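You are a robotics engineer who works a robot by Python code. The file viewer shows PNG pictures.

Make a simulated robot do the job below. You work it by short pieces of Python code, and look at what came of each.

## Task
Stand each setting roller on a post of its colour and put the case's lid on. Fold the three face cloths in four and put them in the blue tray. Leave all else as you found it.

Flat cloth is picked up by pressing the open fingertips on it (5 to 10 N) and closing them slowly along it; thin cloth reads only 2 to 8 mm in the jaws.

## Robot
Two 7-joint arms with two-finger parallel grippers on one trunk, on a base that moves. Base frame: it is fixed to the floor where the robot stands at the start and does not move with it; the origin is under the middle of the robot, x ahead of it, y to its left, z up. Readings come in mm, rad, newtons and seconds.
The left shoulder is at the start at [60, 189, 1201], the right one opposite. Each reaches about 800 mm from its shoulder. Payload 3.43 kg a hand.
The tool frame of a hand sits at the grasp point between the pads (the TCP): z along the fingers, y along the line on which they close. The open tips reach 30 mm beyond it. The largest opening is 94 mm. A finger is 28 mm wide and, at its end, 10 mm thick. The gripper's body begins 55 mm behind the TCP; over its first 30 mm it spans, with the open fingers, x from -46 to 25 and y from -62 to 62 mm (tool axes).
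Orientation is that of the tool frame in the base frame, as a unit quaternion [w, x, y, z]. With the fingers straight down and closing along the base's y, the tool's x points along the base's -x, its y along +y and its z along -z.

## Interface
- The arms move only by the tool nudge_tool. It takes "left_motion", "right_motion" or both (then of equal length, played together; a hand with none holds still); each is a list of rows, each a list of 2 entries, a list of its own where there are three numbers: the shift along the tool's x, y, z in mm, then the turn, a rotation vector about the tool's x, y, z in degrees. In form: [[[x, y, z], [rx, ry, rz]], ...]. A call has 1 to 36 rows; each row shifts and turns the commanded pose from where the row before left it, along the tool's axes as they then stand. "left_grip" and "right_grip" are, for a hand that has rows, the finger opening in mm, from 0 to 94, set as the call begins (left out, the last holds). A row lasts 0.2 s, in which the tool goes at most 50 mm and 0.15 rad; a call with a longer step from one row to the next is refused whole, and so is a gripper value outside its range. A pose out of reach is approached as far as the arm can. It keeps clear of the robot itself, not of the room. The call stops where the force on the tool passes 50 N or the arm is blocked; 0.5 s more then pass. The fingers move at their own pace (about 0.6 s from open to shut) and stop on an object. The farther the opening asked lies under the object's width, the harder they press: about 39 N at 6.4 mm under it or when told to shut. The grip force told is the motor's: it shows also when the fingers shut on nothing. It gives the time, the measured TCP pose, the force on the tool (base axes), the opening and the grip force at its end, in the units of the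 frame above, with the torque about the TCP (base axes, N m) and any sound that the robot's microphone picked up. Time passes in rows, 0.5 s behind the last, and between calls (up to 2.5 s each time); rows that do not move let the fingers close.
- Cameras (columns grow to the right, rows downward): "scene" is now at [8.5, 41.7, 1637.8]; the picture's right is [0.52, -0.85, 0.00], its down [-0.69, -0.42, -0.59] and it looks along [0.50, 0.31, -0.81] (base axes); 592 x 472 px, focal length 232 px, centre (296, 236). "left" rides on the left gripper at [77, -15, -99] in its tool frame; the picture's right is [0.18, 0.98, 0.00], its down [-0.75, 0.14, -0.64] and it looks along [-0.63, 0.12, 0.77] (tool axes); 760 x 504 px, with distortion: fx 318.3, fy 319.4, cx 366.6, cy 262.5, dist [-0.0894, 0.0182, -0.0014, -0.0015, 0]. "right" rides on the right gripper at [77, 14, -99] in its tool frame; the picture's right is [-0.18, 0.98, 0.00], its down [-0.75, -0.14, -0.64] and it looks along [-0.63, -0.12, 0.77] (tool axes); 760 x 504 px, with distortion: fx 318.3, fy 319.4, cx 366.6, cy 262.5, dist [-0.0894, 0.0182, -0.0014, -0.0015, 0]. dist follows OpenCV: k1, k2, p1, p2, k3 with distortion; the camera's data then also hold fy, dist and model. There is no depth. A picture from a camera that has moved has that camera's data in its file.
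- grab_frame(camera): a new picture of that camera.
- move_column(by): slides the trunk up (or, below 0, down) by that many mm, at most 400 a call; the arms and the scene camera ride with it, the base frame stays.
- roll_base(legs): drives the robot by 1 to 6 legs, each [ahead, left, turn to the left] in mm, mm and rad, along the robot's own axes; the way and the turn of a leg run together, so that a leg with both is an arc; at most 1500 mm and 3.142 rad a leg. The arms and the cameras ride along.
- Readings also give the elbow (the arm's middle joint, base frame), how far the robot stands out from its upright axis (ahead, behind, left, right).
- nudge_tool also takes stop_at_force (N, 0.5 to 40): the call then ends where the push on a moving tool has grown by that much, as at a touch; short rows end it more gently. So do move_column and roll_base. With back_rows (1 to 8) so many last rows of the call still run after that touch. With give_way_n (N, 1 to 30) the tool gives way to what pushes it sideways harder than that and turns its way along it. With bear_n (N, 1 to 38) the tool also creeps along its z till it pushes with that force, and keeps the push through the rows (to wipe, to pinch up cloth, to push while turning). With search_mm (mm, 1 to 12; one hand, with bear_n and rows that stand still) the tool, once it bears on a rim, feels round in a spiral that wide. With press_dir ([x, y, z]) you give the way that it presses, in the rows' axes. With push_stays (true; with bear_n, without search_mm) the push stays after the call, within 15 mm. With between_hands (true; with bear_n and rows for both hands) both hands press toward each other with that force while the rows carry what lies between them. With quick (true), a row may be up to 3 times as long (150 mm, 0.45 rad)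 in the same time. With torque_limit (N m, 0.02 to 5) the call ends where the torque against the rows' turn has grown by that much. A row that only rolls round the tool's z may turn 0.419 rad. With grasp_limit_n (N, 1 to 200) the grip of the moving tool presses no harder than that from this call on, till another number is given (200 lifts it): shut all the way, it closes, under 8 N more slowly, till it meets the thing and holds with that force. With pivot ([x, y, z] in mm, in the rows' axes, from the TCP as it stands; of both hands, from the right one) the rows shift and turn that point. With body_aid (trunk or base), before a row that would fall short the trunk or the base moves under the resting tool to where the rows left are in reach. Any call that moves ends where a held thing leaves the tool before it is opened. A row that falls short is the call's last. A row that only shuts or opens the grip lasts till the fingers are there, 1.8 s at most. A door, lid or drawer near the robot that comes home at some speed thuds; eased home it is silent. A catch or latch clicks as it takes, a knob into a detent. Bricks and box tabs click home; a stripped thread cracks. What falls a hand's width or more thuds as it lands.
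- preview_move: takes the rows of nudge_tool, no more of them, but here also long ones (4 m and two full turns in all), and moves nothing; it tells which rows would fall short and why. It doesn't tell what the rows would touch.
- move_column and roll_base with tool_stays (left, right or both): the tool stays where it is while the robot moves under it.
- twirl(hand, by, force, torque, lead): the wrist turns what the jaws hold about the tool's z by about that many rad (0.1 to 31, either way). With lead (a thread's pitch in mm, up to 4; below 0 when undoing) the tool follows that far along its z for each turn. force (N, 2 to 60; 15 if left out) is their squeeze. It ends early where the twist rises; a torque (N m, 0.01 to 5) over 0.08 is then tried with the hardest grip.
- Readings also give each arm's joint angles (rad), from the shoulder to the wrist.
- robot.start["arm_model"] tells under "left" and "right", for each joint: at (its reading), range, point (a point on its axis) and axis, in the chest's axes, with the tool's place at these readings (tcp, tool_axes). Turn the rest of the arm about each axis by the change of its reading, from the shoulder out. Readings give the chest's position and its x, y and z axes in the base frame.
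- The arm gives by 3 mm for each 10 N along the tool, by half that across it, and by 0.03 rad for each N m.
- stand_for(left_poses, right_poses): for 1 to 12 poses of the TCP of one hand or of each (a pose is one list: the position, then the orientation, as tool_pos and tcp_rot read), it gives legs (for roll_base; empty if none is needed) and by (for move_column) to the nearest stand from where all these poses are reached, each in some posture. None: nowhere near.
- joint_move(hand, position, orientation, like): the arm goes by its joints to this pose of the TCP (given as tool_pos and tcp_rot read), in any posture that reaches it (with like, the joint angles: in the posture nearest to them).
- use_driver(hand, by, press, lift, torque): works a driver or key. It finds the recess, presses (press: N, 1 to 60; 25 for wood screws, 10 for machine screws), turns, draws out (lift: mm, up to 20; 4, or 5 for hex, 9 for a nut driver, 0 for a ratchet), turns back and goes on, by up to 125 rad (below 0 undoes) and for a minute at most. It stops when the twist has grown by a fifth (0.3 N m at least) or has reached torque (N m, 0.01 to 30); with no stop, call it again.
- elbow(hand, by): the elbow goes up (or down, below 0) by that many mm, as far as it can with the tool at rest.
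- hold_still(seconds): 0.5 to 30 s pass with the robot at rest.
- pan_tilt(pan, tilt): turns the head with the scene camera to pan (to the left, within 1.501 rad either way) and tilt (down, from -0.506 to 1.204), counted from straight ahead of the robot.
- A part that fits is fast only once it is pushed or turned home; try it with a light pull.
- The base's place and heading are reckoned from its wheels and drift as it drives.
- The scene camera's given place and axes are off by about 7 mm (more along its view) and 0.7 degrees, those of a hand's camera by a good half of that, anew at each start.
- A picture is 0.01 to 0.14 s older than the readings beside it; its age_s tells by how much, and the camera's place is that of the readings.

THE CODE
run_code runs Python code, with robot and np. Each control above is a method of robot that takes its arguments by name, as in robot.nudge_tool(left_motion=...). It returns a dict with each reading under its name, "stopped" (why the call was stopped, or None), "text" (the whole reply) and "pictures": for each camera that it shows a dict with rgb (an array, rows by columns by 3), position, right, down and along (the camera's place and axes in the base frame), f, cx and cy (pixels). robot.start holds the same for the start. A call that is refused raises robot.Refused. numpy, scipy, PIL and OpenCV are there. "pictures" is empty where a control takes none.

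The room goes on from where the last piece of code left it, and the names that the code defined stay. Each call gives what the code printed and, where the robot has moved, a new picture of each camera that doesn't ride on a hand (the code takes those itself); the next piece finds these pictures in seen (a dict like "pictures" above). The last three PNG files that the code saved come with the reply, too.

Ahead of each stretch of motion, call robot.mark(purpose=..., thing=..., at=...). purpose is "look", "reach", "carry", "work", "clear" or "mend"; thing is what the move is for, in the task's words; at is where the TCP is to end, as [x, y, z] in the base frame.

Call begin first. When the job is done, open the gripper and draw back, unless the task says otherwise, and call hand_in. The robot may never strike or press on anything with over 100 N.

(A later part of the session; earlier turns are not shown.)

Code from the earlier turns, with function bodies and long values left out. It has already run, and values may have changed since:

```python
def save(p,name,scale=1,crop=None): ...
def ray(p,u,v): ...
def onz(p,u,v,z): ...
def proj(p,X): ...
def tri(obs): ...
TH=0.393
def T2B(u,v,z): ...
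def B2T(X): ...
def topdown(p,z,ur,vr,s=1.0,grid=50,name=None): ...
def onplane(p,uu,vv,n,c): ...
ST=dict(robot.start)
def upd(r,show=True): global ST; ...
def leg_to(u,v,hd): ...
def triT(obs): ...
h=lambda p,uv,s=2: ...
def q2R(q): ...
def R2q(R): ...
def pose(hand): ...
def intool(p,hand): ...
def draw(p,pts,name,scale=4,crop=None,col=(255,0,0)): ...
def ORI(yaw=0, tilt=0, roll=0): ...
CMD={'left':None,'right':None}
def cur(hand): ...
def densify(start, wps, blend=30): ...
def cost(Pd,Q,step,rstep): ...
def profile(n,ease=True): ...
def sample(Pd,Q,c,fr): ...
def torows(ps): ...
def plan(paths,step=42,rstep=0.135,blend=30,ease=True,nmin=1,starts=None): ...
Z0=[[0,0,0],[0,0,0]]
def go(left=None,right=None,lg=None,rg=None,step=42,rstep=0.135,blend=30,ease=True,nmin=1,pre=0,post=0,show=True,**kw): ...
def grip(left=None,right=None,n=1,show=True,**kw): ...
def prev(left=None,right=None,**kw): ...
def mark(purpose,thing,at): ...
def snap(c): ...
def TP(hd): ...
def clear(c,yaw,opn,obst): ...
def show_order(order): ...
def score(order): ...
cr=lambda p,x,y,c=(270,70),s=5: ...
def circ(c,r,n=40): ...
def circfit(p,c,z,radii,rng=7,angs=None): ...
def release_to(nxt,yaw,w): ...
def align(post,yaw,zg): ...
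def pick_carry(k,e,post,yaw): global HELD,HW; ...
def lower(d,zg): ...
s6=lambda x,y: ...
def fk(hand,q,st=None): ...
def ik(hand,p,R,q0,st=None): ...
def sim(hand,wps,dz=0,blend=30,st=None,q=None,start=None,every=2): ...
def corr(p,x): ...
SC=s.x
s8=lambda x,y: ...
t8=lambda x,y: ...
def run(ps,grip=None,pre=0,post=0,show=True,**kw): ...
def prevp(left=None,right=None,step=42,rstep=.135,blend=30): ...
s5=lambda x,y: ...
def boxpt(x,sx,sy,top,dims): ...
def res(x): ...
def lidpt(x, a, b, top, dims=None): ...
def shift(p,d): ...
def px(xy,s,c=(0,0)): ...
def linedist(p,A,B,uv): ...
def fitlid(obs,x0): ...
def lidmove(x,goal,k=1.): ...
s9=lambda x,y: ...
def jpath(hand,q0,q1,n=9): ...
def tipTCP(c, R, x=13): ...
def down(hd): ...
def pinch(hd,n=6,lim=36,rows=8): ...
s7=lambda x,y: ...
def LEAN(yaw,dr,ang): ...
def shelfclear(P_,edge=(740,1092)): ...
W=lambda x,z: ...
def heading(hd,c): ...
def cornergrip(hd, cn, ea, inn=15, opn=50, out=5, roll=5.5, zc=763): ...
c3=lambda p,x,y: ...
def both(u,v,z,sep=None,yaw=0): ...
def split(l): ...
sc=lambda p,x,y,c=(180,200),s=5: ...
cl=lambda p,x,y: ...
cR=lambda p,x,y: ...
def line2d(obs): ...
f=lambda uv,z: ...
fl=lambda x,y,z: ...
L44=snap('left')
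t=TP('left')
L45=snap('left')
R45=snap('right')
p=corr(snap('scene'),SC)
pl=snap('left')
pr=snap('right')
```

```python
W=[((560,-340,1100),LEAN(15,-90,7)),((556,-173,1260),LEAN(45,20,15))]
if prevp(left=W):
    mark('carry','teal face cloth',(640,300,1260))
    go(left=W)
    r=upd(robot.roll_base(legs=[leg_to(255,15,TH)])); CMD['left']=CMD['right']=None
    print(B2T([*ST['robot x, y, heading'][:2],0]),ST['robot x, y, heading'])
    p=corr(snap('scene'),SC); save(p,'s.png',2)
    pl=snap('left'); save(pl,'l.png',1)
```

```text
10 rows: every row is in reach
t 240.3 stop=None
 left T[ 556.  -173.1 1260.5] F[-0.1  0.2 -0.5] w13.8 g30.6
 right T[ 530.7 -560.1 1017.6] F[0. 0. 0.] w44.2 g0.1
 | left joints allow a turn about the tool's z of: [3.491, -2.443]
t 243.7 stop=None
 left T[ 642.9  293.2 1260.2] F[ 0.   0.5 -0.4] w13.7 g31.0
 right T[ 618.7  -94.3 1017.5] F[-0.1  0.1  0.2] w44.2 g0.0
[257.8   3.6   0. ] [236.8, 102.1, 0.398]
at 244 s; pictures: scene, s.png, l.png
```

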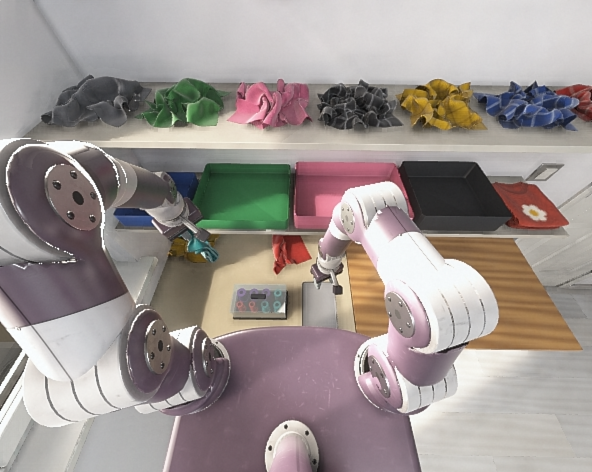

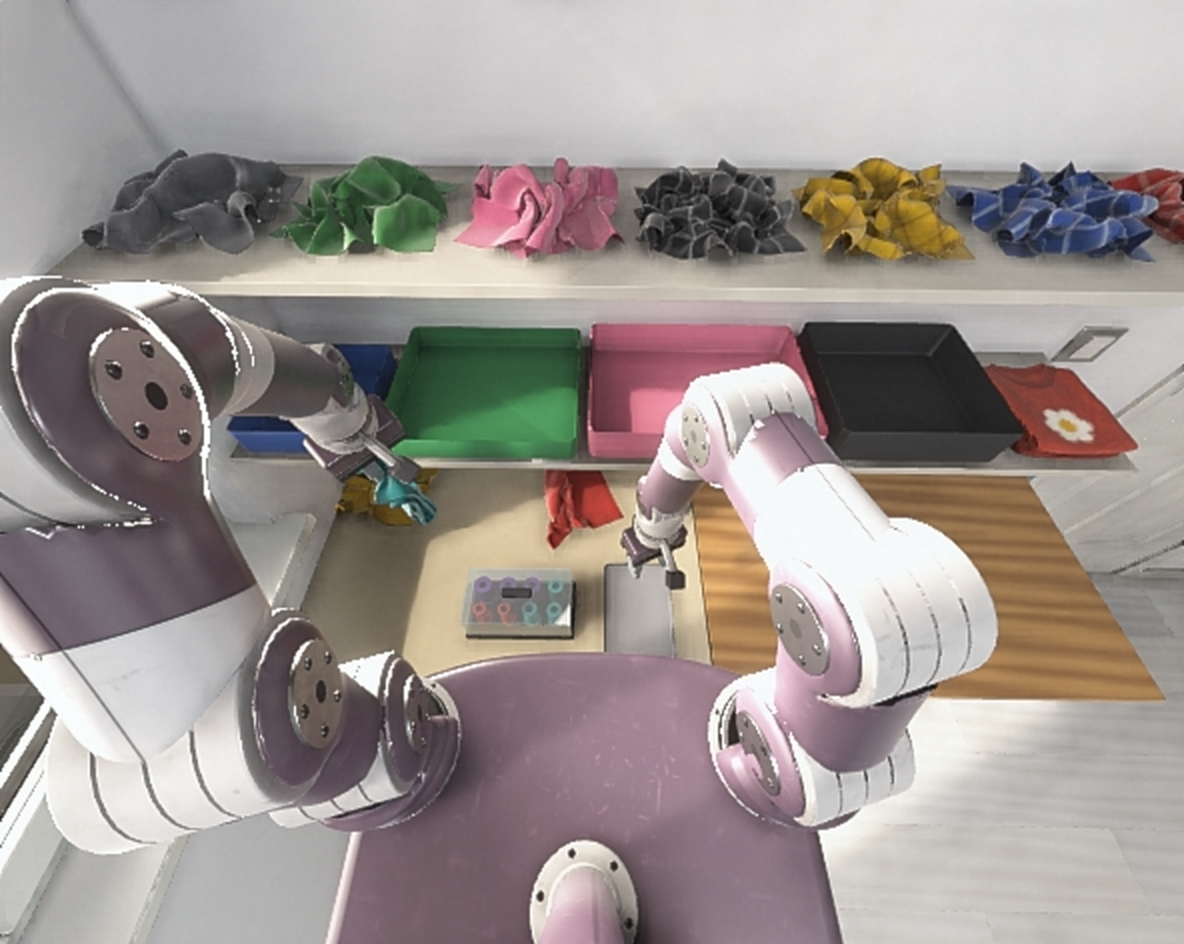

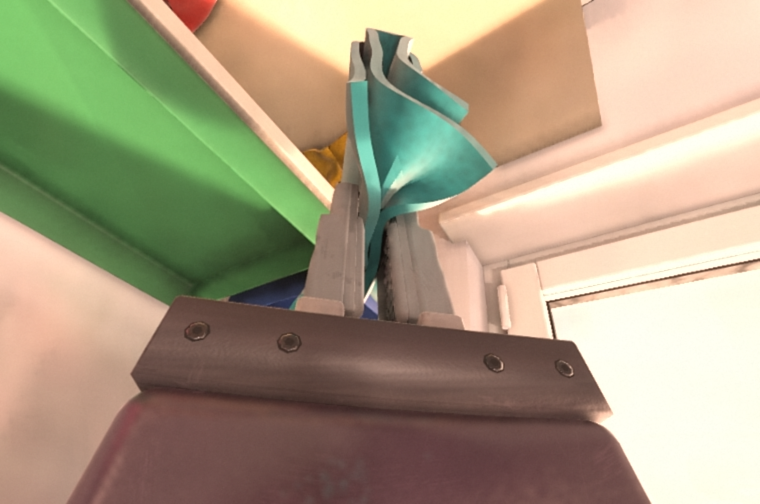

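```python
topdown(p,759,(420,1060),(-300,660),1.2,50,'t.png')
topdown(p,1175,(700,1060),(-300,660),1.2,50,'t2.png')
W=[((690,470,1315),LEAN(90,0,50)),((890,500,1305),LEAN(90,0,65)),((900,500,1255),LEAN(90,0,60)),((860,500,1215),LEAN(90,0,45)),((820,500,1175),LEAN(90,0,30))]
q=sim('left',W,every=1)
prevp(left=W)
```

```text
[ 642.9  293.2 1260.2] err 0 q [ 26  -5  41 205  -6  48  57] elb [ 394.8  219.8 1635.7] wr [ 594.8  274.6 1458.6] shelf 108
[ 646.3  305.8 1264.1] err 0 q [ 33  -6  41 204   5  46  47] elb [ 392.2  224.2 1635.9] wr [ 590.   291.8 1460.7] shelf 110
[ 652.4  328.7 1271.2] err 0 q [ 43  -7  44 201  28  44  26] elb [ 388.7  231.9 1634.4] wr [ 580.9  322.  1463.2] shelf 113
[ 658.5  351.6 1278.3] err 0 q [ 54  -9  49 196  51  45   7] elb [ 386.7  239.8 1631. ] wr [ 571.7  350.6 1464.1] shelf 115
[ 664.6  374.5 1285.4] err 0 q [ 63 -10  55 189  71  48  -9] elb [ 386.2  248.5 1626.3] wr [ 562.7  377.5 1463.3] shelf 118
[ 670.7  397.4 1292.5] err 0 q [ 71 -10  60 182  89  53 -20] elb [ 387.   258.2 1621. ] wr [ 554.2  402.6 1461.1] shelf 120
[ 676.8  420.3 1299.6] err 0 q [ 78  -9  64 176 104  57 -28] elb [ 388.7  268.9 1615.4] wr [ 546.3  425.9 1457.7] shelf 122
[ 683.1  443.8 1306.9] err 0 q [ 84  -6  67 170 117  62 -33] elb [ 391.1  280.7 1609.3] wr [ 539.6  448.  1453.2] shelf 124
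[ 705.7  470.5 1313.6] err 0 q [ 87   1  69 159 131  66 -36] elb [ 402.9  299.3 1597.9] wr [ 548.3  472.  1445. ] shelf 115
[ 745.6  478.3 1312.2] err 0 q [ 82  10  70 148 143  64 -39] elb [ 424.2  312.3 1582.9] wr [ 579.3  478.4 1432.2] shelf 95
[ 786.7  484.5 1310.2] err 0 q [ 76  21  69 135 151  63 -41] elb [ 448.   324.  1565.8] wr [ 614.2  484.5 1421. ] shelf 84
[ 827.8  490.7 1308.1] err 0 q [ 72  34  67 122 157  61 -41] elb [ 472.4  334.6 1545.9] wr [ 649.6  490.7 1409.5] shelf 79
[ 868.8  496.8 1305.9] err 0 q [ 68  48  61 108 160  60 -39] elb [ 497.5  344.1 1523.2] wr [ 686.   496.9 1398.7] shelf 74
[ 895.3  500.  1278.3] err 0 q [ 65  63  55  98 158  57 -36] elb [ 520.1  352.5 1496.5] wr [ 714.   500.  1373.9] shelf 47
[ 886.5  500.  1242.1] err 0 q [ 64  70  47 102 139  52 -20] elb [ 527.9  356.2 1491.3] wr [ 719.5  500.  1361. ] shelf 18
[ 865.  500. 1220.] err 0 q [ 65  72  40 111 117  50  -3] elb [ 527.6  357.7 1497.5] wr [ 715.3  500.  1360.1] shelf 2
[ 844.5  500.  1199.5] err 0 q [ 65  75  33 116  92  50  18] elb [ 529.3  359.1 1500.1] wr [ 714.9  500.  1358.3] shelf -13
[ 828.2  500.  1183.2] err 0 q [ 64  78  29 119  72  52  35] elb [ 531.7  360.4 1499.2] wr [ 716.3  500.1 1354.9] shelf -25
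[ 820.  500. 1175.] err 0 q [ 64  80  27 120  63  54  43] elb [ 533.3  361.  1497.9] wr [ 717.4  500.1 1352.5] shelf -32
18 rows: every row is in reach
at 244 s; pictures: scene, t.png, t2.png
```

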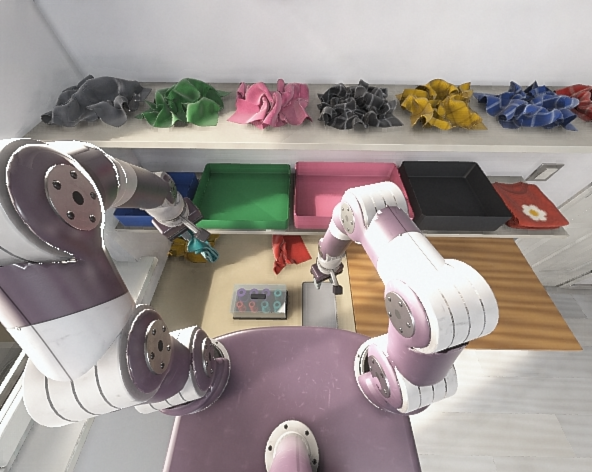

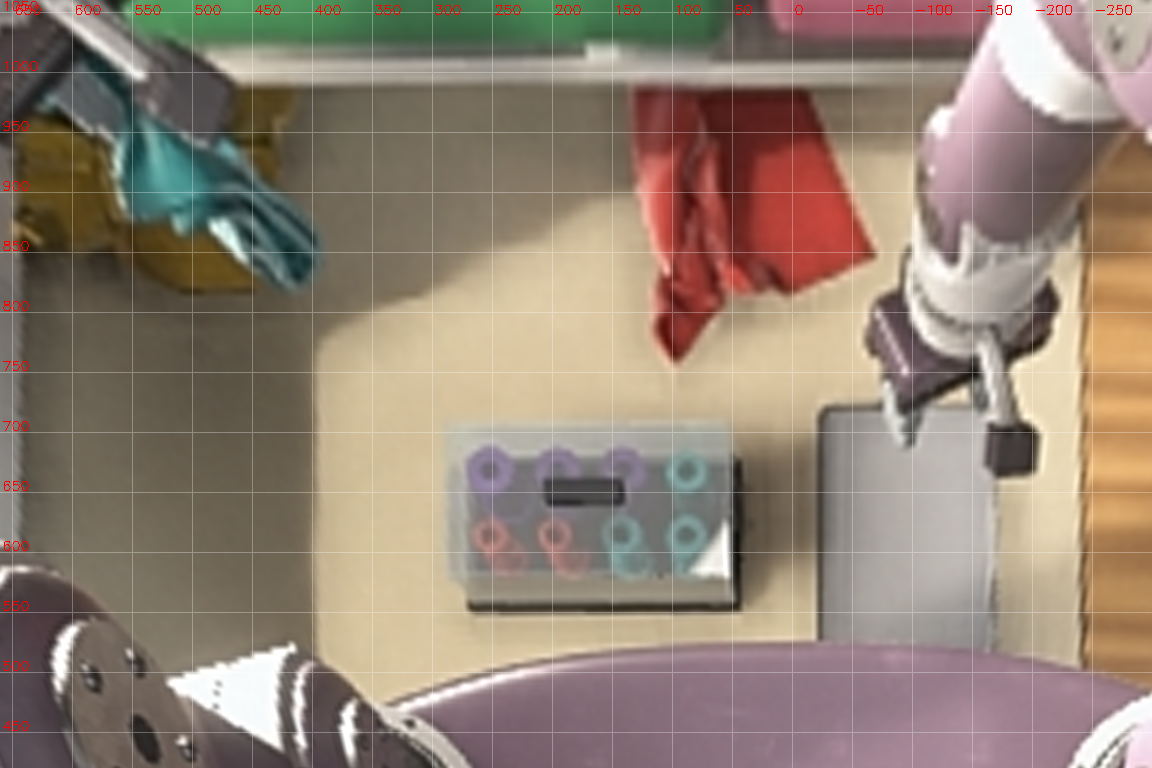

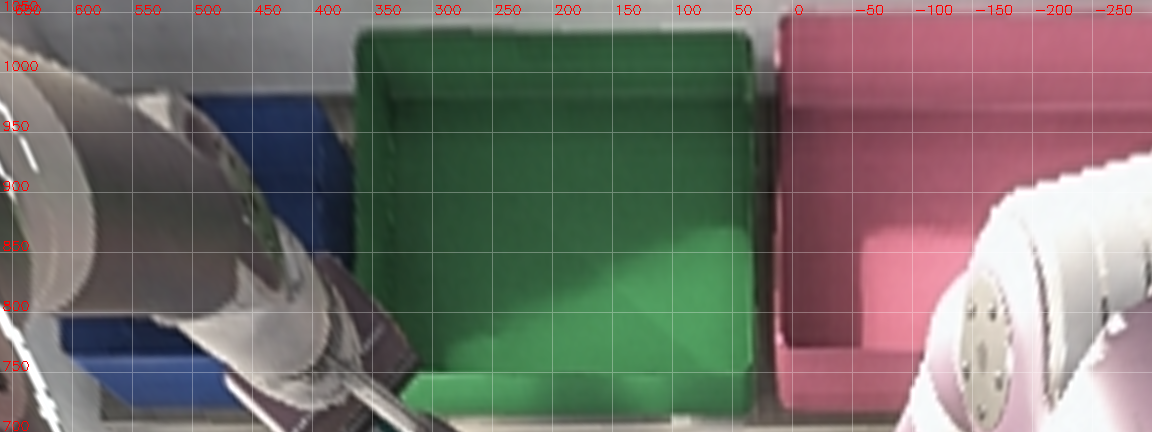

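```python
W=[((645,390,1320),LEAN(68,10,30)),((715,475,1322),LEAN(90,0,56)),((820,497,1297),LEAN(90,0,63))]
q=sim('left',W,every=2)
if prevp(left=W):
    mark('carry','teal face cloth',(820,497,1297))
    go(left=W,step=36)
    p=corr(snap('scene'),SC); save(p,'s.png',4,(60,110,280,290))
    pl=snap('left'); save(pl,'l.png',1.5)
```

```text
[ 642.9  293.2 1260.2] err 0 q [ 26  -5  41 205  -6  48  57] elb [ 394.8  219.8 1635.7] wr [ 594.8  274.6 1458.6] shelf 108
[ 643.8  332.7 1284.6] err 0 q [ 43 -11  40 204  17  45  37] elb [ 375.3  225.3 1639.9] wr [ 573.4  317.1 1476.5] shelf 128
[ 646.9  381.2 1313. ] err 0 q [ 63 -15  45 197  54  48   7] elb [ 362.9  231.8 1639. ] wr [ 547.4  368.5 1491.9] shelf 150
[ 671.1  421.8 1320.7] err 0 q [ 77 -13  58 181  96  53 -21] elb [ 376.2  254.9 1625.7] wr [ 541.6  415.1 1479.5] shelf 142
[ 703.6  460.  1321.4] err 0 q [ 85  -4  69 163 132  64 -41] elb [ 396.5  288.5 1603.3] wr [ 545.5  459.6 1452. ] shelf 123
[ 773.5  487.3 1308.1] err 0 q [ 80  17  75 137 161  67 -53] elb [ 439.9  325.1 1564.5] wr [ 596.1  487.3 1410.8] shelf 80
[ 820.  497. 1297.] err 0 q [ 75  33  73 121 169  66 -55] elb [ 469.8  340.5 1537.7] wr [ 637.3  497.  1390. ] shelf 65
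12 rows: every row is in reach
t 247.2 stop=None
 left T[ 819.3  496.7 1298.1] F[ 0.3  0.6 -0.5] w12.7 g26.2
 right T[ 618.   -95.  1017.9] F[ 0.2 -0.2  0. ] w44.2 g0.1
 | left joints allow a turn about the tool's z of: [2.967, -3.665]
at 248 s; pictures: scene, s.png, l.png
```

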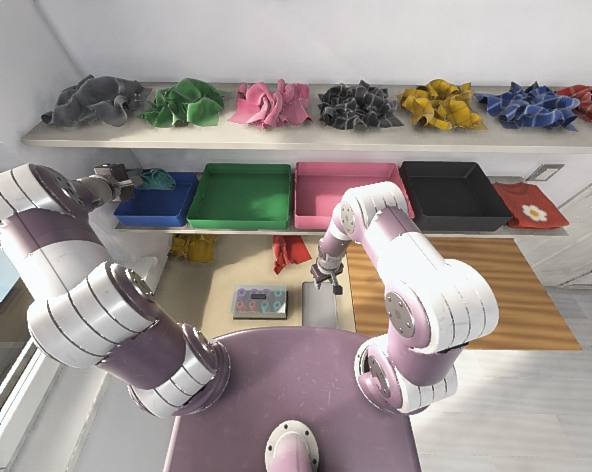

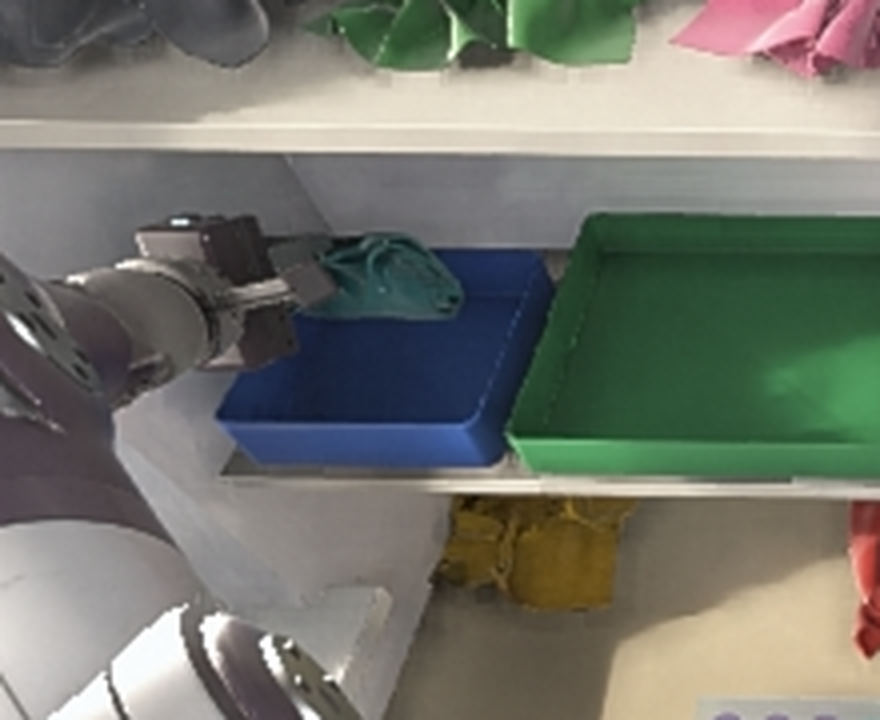

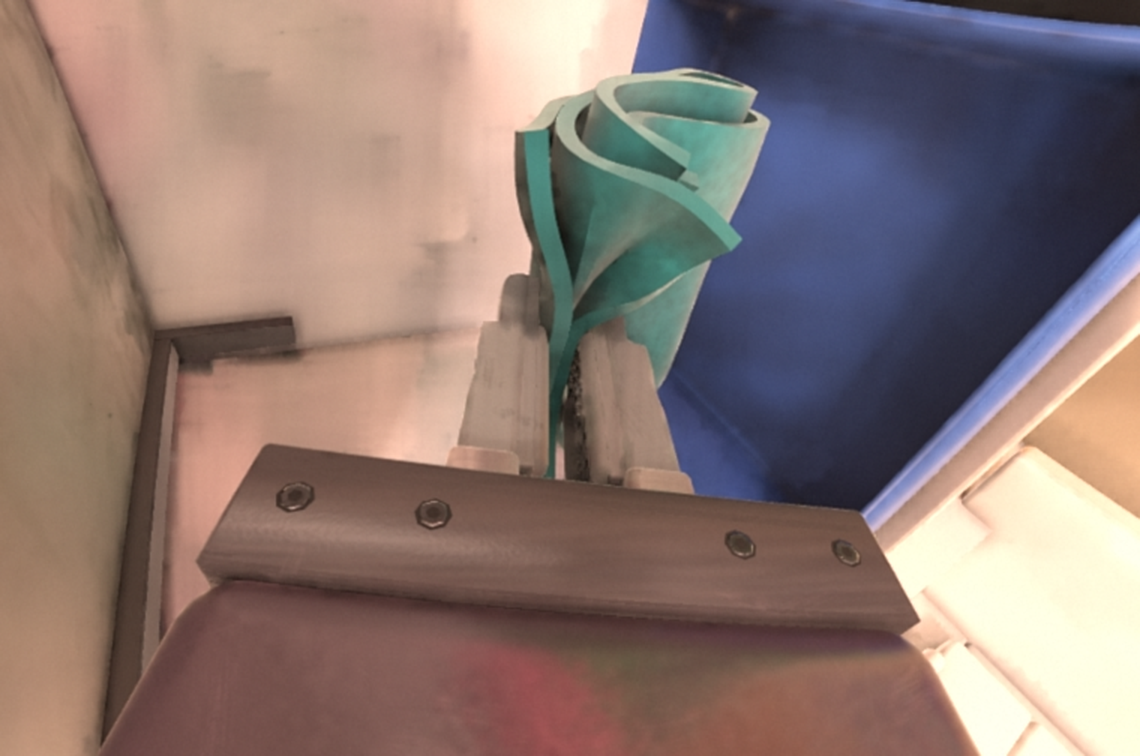

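```python
save(p,'s.png',10,(105,150,205,235))
print(triT([(p,175.3,185.5),(pl,510,80)]) if False else '')
```

```text
at 248 s; pictures: s.png
```

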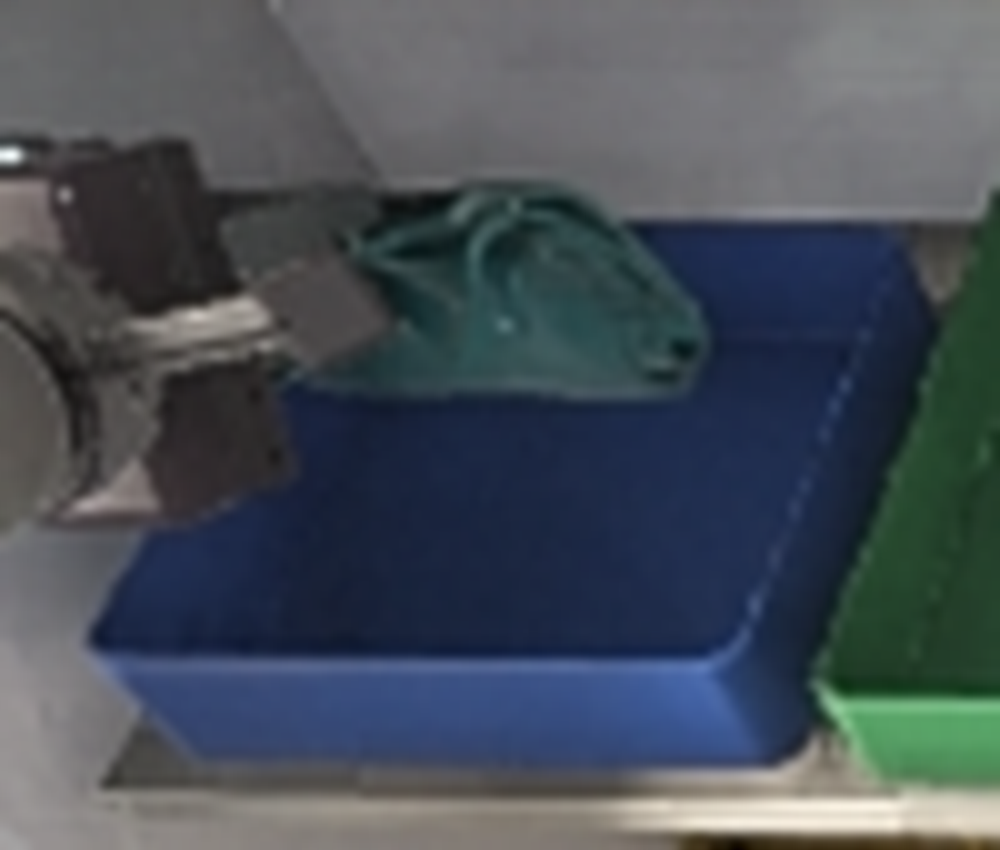

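```python
def cp(p,xy,scale,crop): return (p,(xy[0]+.5)/scale-.5+crop[0],(xy[1]+.5)/scale-.5+crop[1])
C=(105,150)
print('spine right',triT([cp(p,(690,392),10,C),h(pl,(766,122),1.5)]))
print('corner flap',triT([cp(p,(505,325),10,C),h(pl,(738,242),1.5)]))
for n,xy,z in (('FL',(88,648),1175),('FR',(735,655),1175),('BR',(895,225),1175),('floorBR',(850,340),1121)):
    print(n,B2T(onz(*cp(p,xy,10,C),z)))
for z in (1190,1200,1210): print('spine left',B2T(onz(*cp(p,(330,392),10,C),z)),B2T(onz(*cp(p,(690,392),10,C),z)))
```

```text
spine right (array([ 872.8,  434.8, 1191.3]), [0.8, 0.8])
corner flap (array([ 818.8,  449.6, 1261.2]), [7.4, 7.4])
FL [ 766.7  606.8 1175. ]
FR [ 766.8  393.8 1175. ]
BR [ 979.6  397.5 1175. ]
floorBR [ 975.   433.6 1121. ]
spine left [ 871.1  560.9 1190. ] [ 873.   435.6 1190. ]
spine left [ 860.8  551.1 1200. ] [ 862.6  428.  1200. ]
spine left [ 850.4  541.3 1210. ] [ 852.2  420.5 1210. ]
at 248 s; pictures: none, as the robot has not moved
```

```python
W=[((878,500,1262),LEAN(90,0,62)),((884,500,1228),LEAN(90,0,58)),((850,500,1208),LEAN(90,0,45)),((829,500,1178),LEAN(90,0,31))]
q=sim('left',W,every=2,blend=15)
if prevp(left=W):
    mark('carry','teal face cloth',(829,500,1178))
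    go(left=W,step=20,blend=15)
    p=corr(snap('scene'),SC); save(p,'s.png',8,(95,140,215,240))
    pl=snap('left'); save(pl,'l.png',1.5)
```

```text
[ 820.  497. 1297.] err 0 q [ 75  39  62 130 172  66 -60] elb [ 473.1  343.3 1544.2] wr [ 637.3  497.  1390. ] shelf 65
[ 867.4  499.5 1268.3] err 0 q [ 68  58  54 114 171  60 -53] elb [ 508.2  353.7 1510.7] wr [ 686.3  499.5 1364.3] shelf 37
[ 868.6  500.  1218.9] err 0 q [ 66  73  41 114 145  51 -30] elb [ 526.8  360.2 1494.6] wr [ 706.7  500.  1344.8] shelf -3
[ 840.9  500.  1194.9] err 0 q [ 65  79  25 124  95  49  14] elb [ 530.5  360.9 1502.9] wr [ 712.   500.  1354.4] shelf -17
[ 829.  500. 1178.] err 0 q [ 64  86  17 123  65  53  42] elb [ 537.6  361.6 1497.6] wr [ 723.4  500.1 1353.7] shelf -29
7 rows: every row is in reach
t 250.9 stop=None
 left T[ 828.3  498.8 1179.6] F[0.4 0.5 0. ] w12.2 g25.1
 right T[ 618.4  -94.6 1017.8] F[ 0.  -0.1  0.1] w44.2 g0.1
 | left joints allow a turn about the tool's z of: [3.491, -2.618]
at 251 s; pictures: scene, s.png, l.png
```

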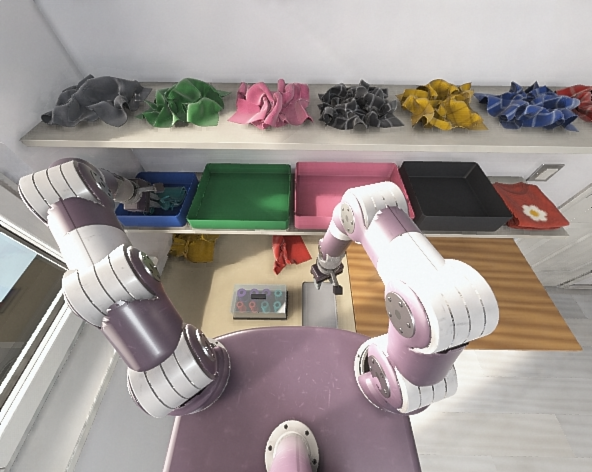

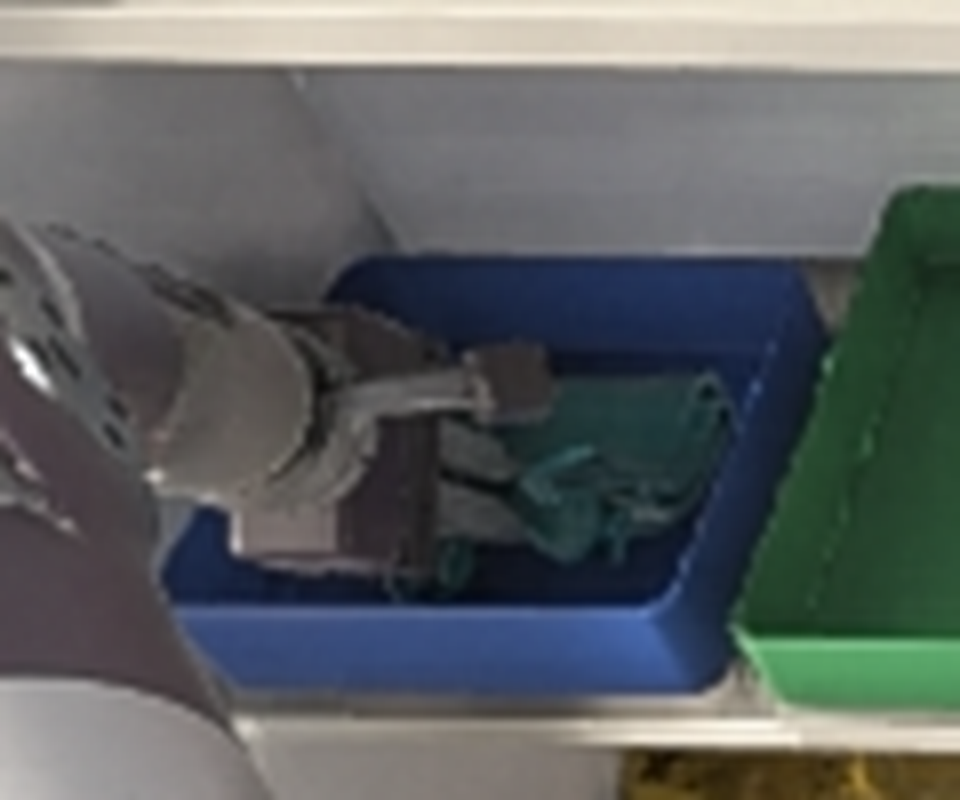

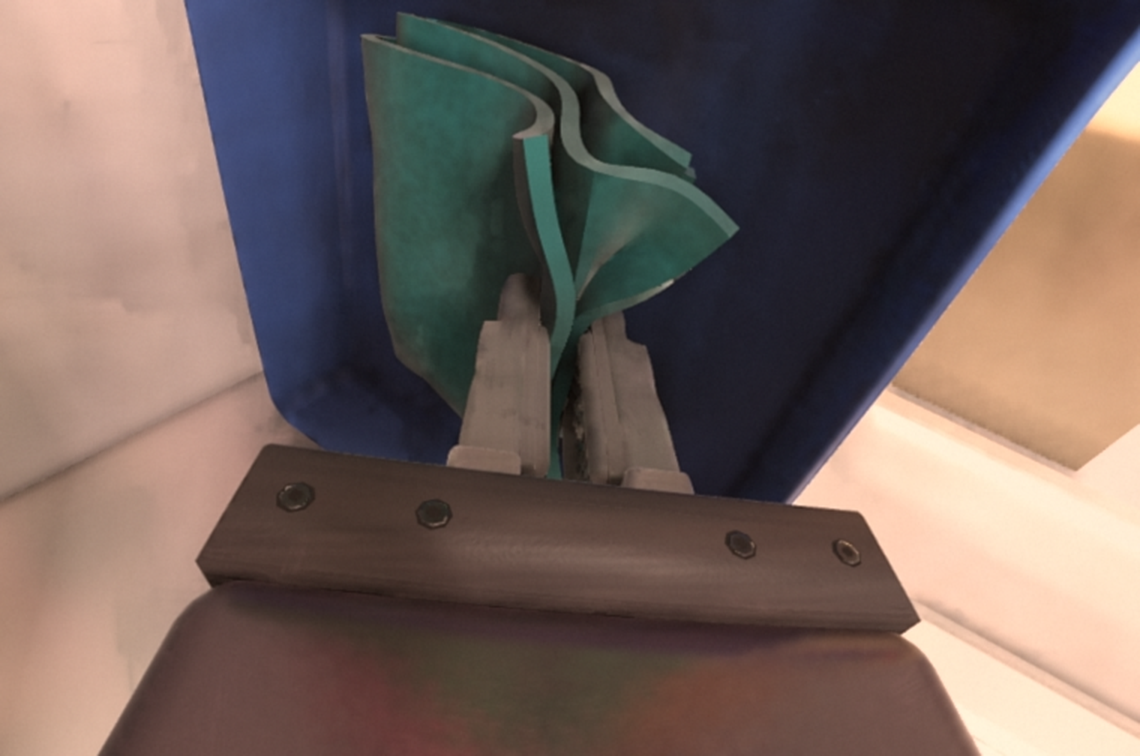

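```python
W=[((817,500,1191),LEAN(90,0,31)),((785,500,1237),LEAN(90,0,38)),((665,470,1290),LEAN(80,10,42))]
q=sim('left',W,every=2,blend=15)
if prevp(left=W):
    mark('clear','teal face cloth',(665,470,1290))
    go(left=W,lg=38,pre=2,step=26,blend=15)
    p=corr(snap('scene'),SC); save(p,'s.png',8,(95,140,215,240))
    pl=snap('left'); save(pl,'l.png',1.5)
```

```text
[ 829.  500. 1178.] err 0 q [ 64  86  15 125  66  53  42] elb [ 538.2  362.  1498.7] wr [ 723.4  500.1 1353.7] shelf -29
[ 795.1  500.  1222.4] err 0 q [ 70  65  24 141  87  51  17] elb [ 502.5  353.9 1540.8] wr [ 675.3  500.1 1388.7] shelf 12
[ 735.8  487.7 1258.7] err 0 q [ 77  33  41 161 111  47 -21] elb [ 451.3  327.3 1584. ] wr [ 606.1  477.6 1417.2] shelf 56
[ 677.9  473.2 1284.3] err 0 q [ 84   5  55 178 124  46 -50] elb [ 403.3  293.7 1610. ] wr [ 543.8  451.9 1437.9] shelf 109
[ 665.  470. 1290.] err 0 q [ 86  -1  57 181 126  46 -55] elb [ 392.6  285.1 1614.3] wr [ 529.9  446.2 1442.3] shelf 122
7 rows: every row is in reach
t 254.1 stop=None
 left T[ 663.6  467.9 1290.6] F[0.2 0.6 0. ] w38.2 g0.0
 right T[ 618.4  -94.9 1017.7] F[-0.1  0.   0. ] w44.2 g0.1
 | left joints allow a turn about the tool's z of: [2.618, -3.665]
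at 254 s; pictures: scene, s.png, l.png
```

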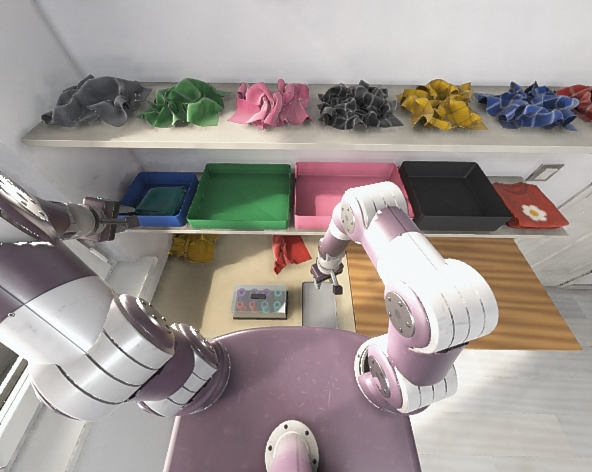

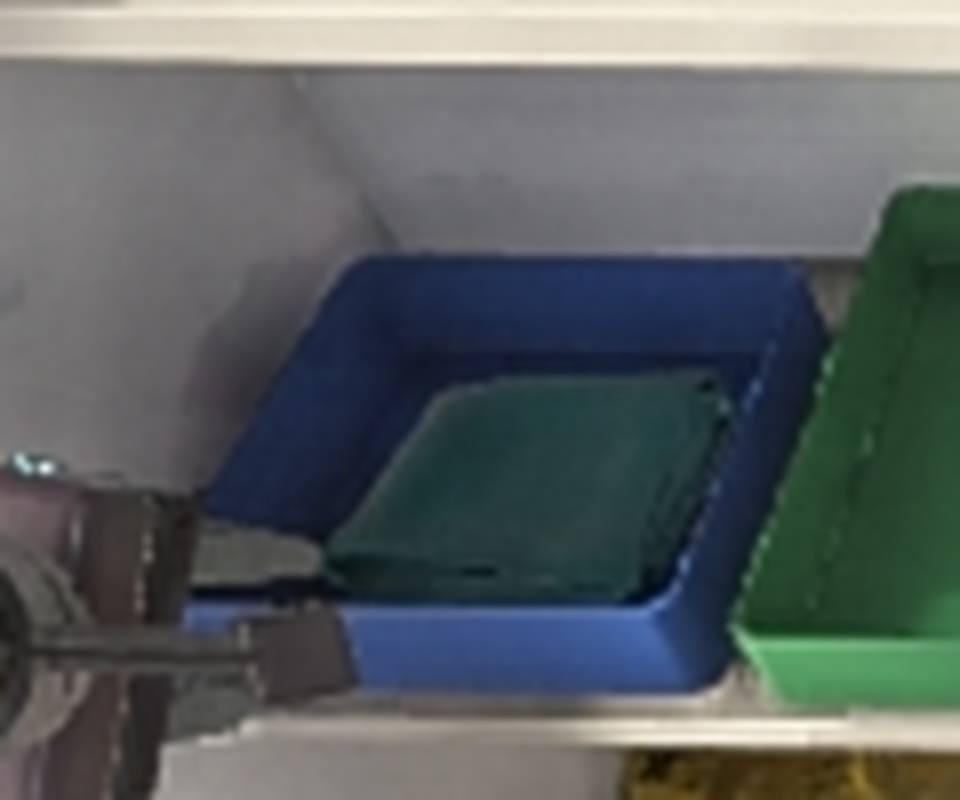

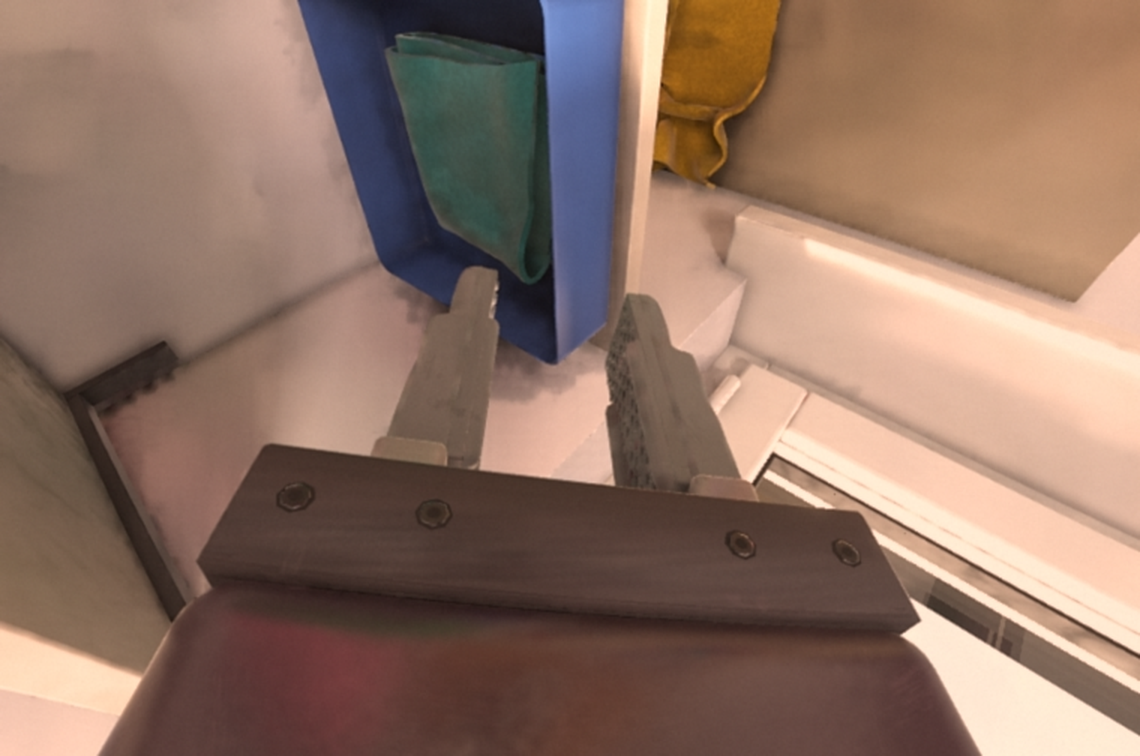

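```python
topdown(p,762,(700,1040),(-150,250),3,50,'t.png')
pr=snap('right'); save(pr,'r.png',1.5)
for dz in (-260,-220):
    print('dz',dz)
    sim('right',[((750,-90,900),ORI(15,20)),((850,-50,797),ORI(20,30))],dz=dz,every=3)
    st0=cur('left'); 
    sim('left',[((680,250,980),ORI(20,15)),((780,100,797),ORI(0,12))],dz=dz,every=4,start=(st0[0]+[0,0,dz],st0[1]))
```

```text
dz -260
[ 618.4  -94.9 1017.7] err 0 q [-27 -21  72 170   0  93 -16] elb [ 390.9 -159.2 1357.5] wr [ 618.8  -94.  1222.7] shelf 73
[698.2 -91.9 946.4] err 0 q [-22  -2  85 157   3  54 -14] elb [ 452.8 -149.8 1321.6] wr [ 657.1 -104.2 1146.8] shelf 25
[788.  -74.8 860.8] err 0 q [-20  32  93 126  18  21 -26] elb [ 526.8 -136.8 1247.7] wr [ 708.9  -99.1 1048.4] shelf 3
[850. -50. 797.] err 0 q [-21  63 101  84  42  17 -53] elb [ 562.8 -126.6 1164.8] wr [753.6 -85.  974.5] shelf 13
[ 665.  470. 1030.] err 0 q [ 86   0  56 182 126  46 -55] elb [ 392.7  285.6 1354.7] wr [ 529.9  446.2 1182.3] shelf 72
[ 671.  382. 1010.] err 0 q [ 61   0  44 198  86  35 -42] elb [ 399.9  255.8 1367.8] wr [ 565.8  372.7 1185.7] shelf 60
[677.8 282.9 987.5] err 0 q [ 24  10  29 208   4  35  22] elb [ 424.1  223.9 1371.9] wr [ 614.1  270.4 1181.9] shelf 47
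[729.5 175.7 889.4] err 0 q [ -9  44  37 183 -23  28  47] elb [ 522.7  180.5 1309.4] wr [ 682.5  167.  1088.8] shelf 10
[780. 100. 797.] err 0 q [-23  82  33 151 -17  28  39] elb [ 585.9  135.4 1221.5] wr [737.4 100.  997.5] shelf -3
dz -220
[ 618.4  -94.9 1017.7] err 0 q [-27 -16  78 173   0  80 -16] elb [ 409.5 -153.8 1387. ] wr [ 618.8  -94.  1222.7] shelf 73
[698.2 -91.9 946.4] err 0 q [-22   5  90 156   4  43 -14] elb [ 473.  -145.3 1343.7] wr [ 657.1 -104.2 1146.8] shelf 25
[788.  -74.8 860.8] err 0 q [-20  40 100 118  25  15 -33] elb [ 539.2 -134.2 1258.9] wr [ 708.9  -99.1 1048.4] shelf 2
[850. -50. 797.] err 0 q [-21  73 107  68  47  15 -58] elb [ 566.1 -125.9 1168.2] wr [753.6 -85.  974.5] shelf 12
[ 665.  470. 1070.] err 0 q [ 86   0  56 182 126  46 -55] elb [ 392.7  285.6 1394.7] wr [ 529.9  446.2 1222.3] shelf 71
[ 671.   381.8 1033.9] err 0 q [ 61   1  50 197  96  32 -53] elb [ 407.   260.7 1401. ] wr [ 565.9  372.5 1209.7] shelf 56
[677.8 282.3 993.2] err 0 q [ 23  20  28 212   6  22  20] elb [ 449.4  229.8 1401.2] wr [ 614.4  269.8 1187.8] shelf 45
[729.4 176.  889.7] err 0 q [ -9  53  41 180 -35  19  60] elb [ 545.   178.7 1324.4] wr [ 682.3  167.2 1089. ] shelf 10
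[780. 100. 797.] err 0 q [-23  94  32 147 -22  22  44] elb [ 599.7  132.1 1230.7] wr [737.4 100.  997.5] shelf -8
at 254 s; pictures: t.png, r.png
```

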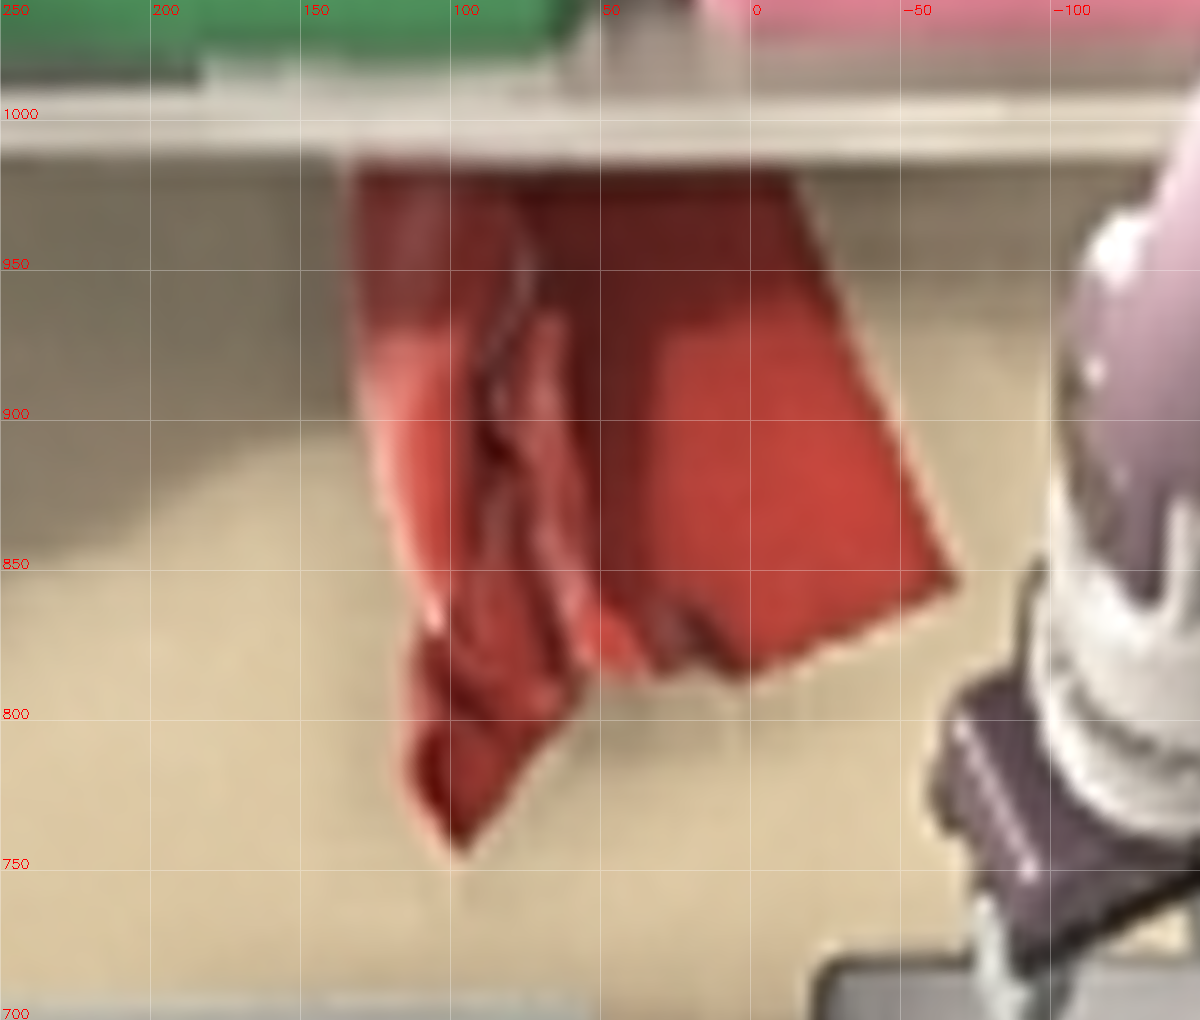

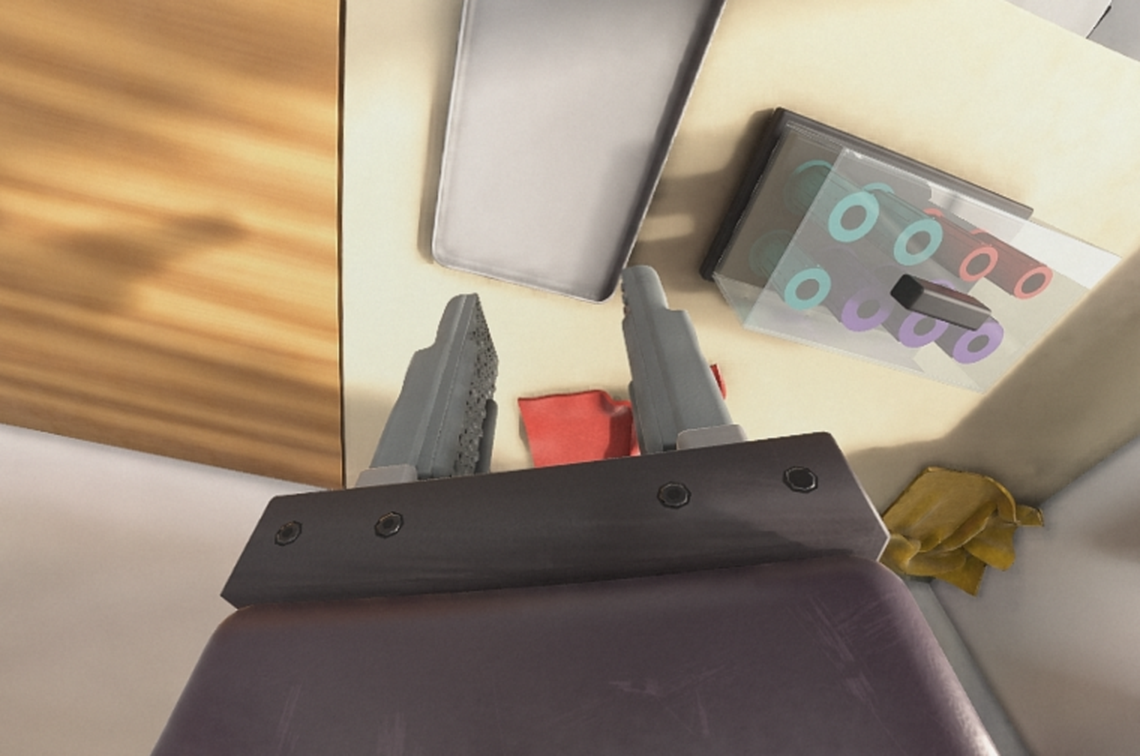

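```python
mark('reach','red face cloth',(664,468,1030))
r=upd(robot.move_column(by=-260,tool_stays='right')); CMD['left']=CMD['right']=None
print(r['text'][:400]); print(ST['chest position'],ST['left_joint angles'],ST['right_joint angles'])
p=corr(snap('scene'),SC); save(p,'s.png',2)
pl=snap('left'); save(pl,'l.png',1.5); PLy=pl
```

```text
t 265.2 stop=None
 left T[ 663.4  468.2 1031.3] F[0.  0.2 0.1] w38.2 g0.0
 right T[ 618.   -94.6 1018.2] F[0.1 0.  0. ] w44.2 g0.0
 | right hand out of reach, approached as far as the arm can: row 1
t: 265.2
left_tool_pos: [433.5, 686.5, 1031.3]
left_tcp_rot: [-0.341, 0.727, -0.585, 0.115]
left_wrist_force: [0.0, 0.2, 0.1]
left_moment: [-0.02, 0.03, 0.0]
left_gripper_width: 38.2
left_grip_force: 0.0
left_joint angles: [0.862, -0.061, 0.712, 1.747, 1.297, 0.459, -0.599]
left_elbow: [253.1, 413.0, 1360.0]
right_tool_pos: [607.1, 149.3, 1018.2]
right_tcp_rot: [-0.001, -0.404, 0.915, -0.003]
righ
[235.6, 108.1, 1095.8] [0.862, -0.061, 0.712, 1.747, 1.297, 0.459, -0.599] [-0.276, -0.26, 0.845, 1.651, -0.007, 0.909, -0.154]
at 265 s; pictures: scene, s.png, l.png
```

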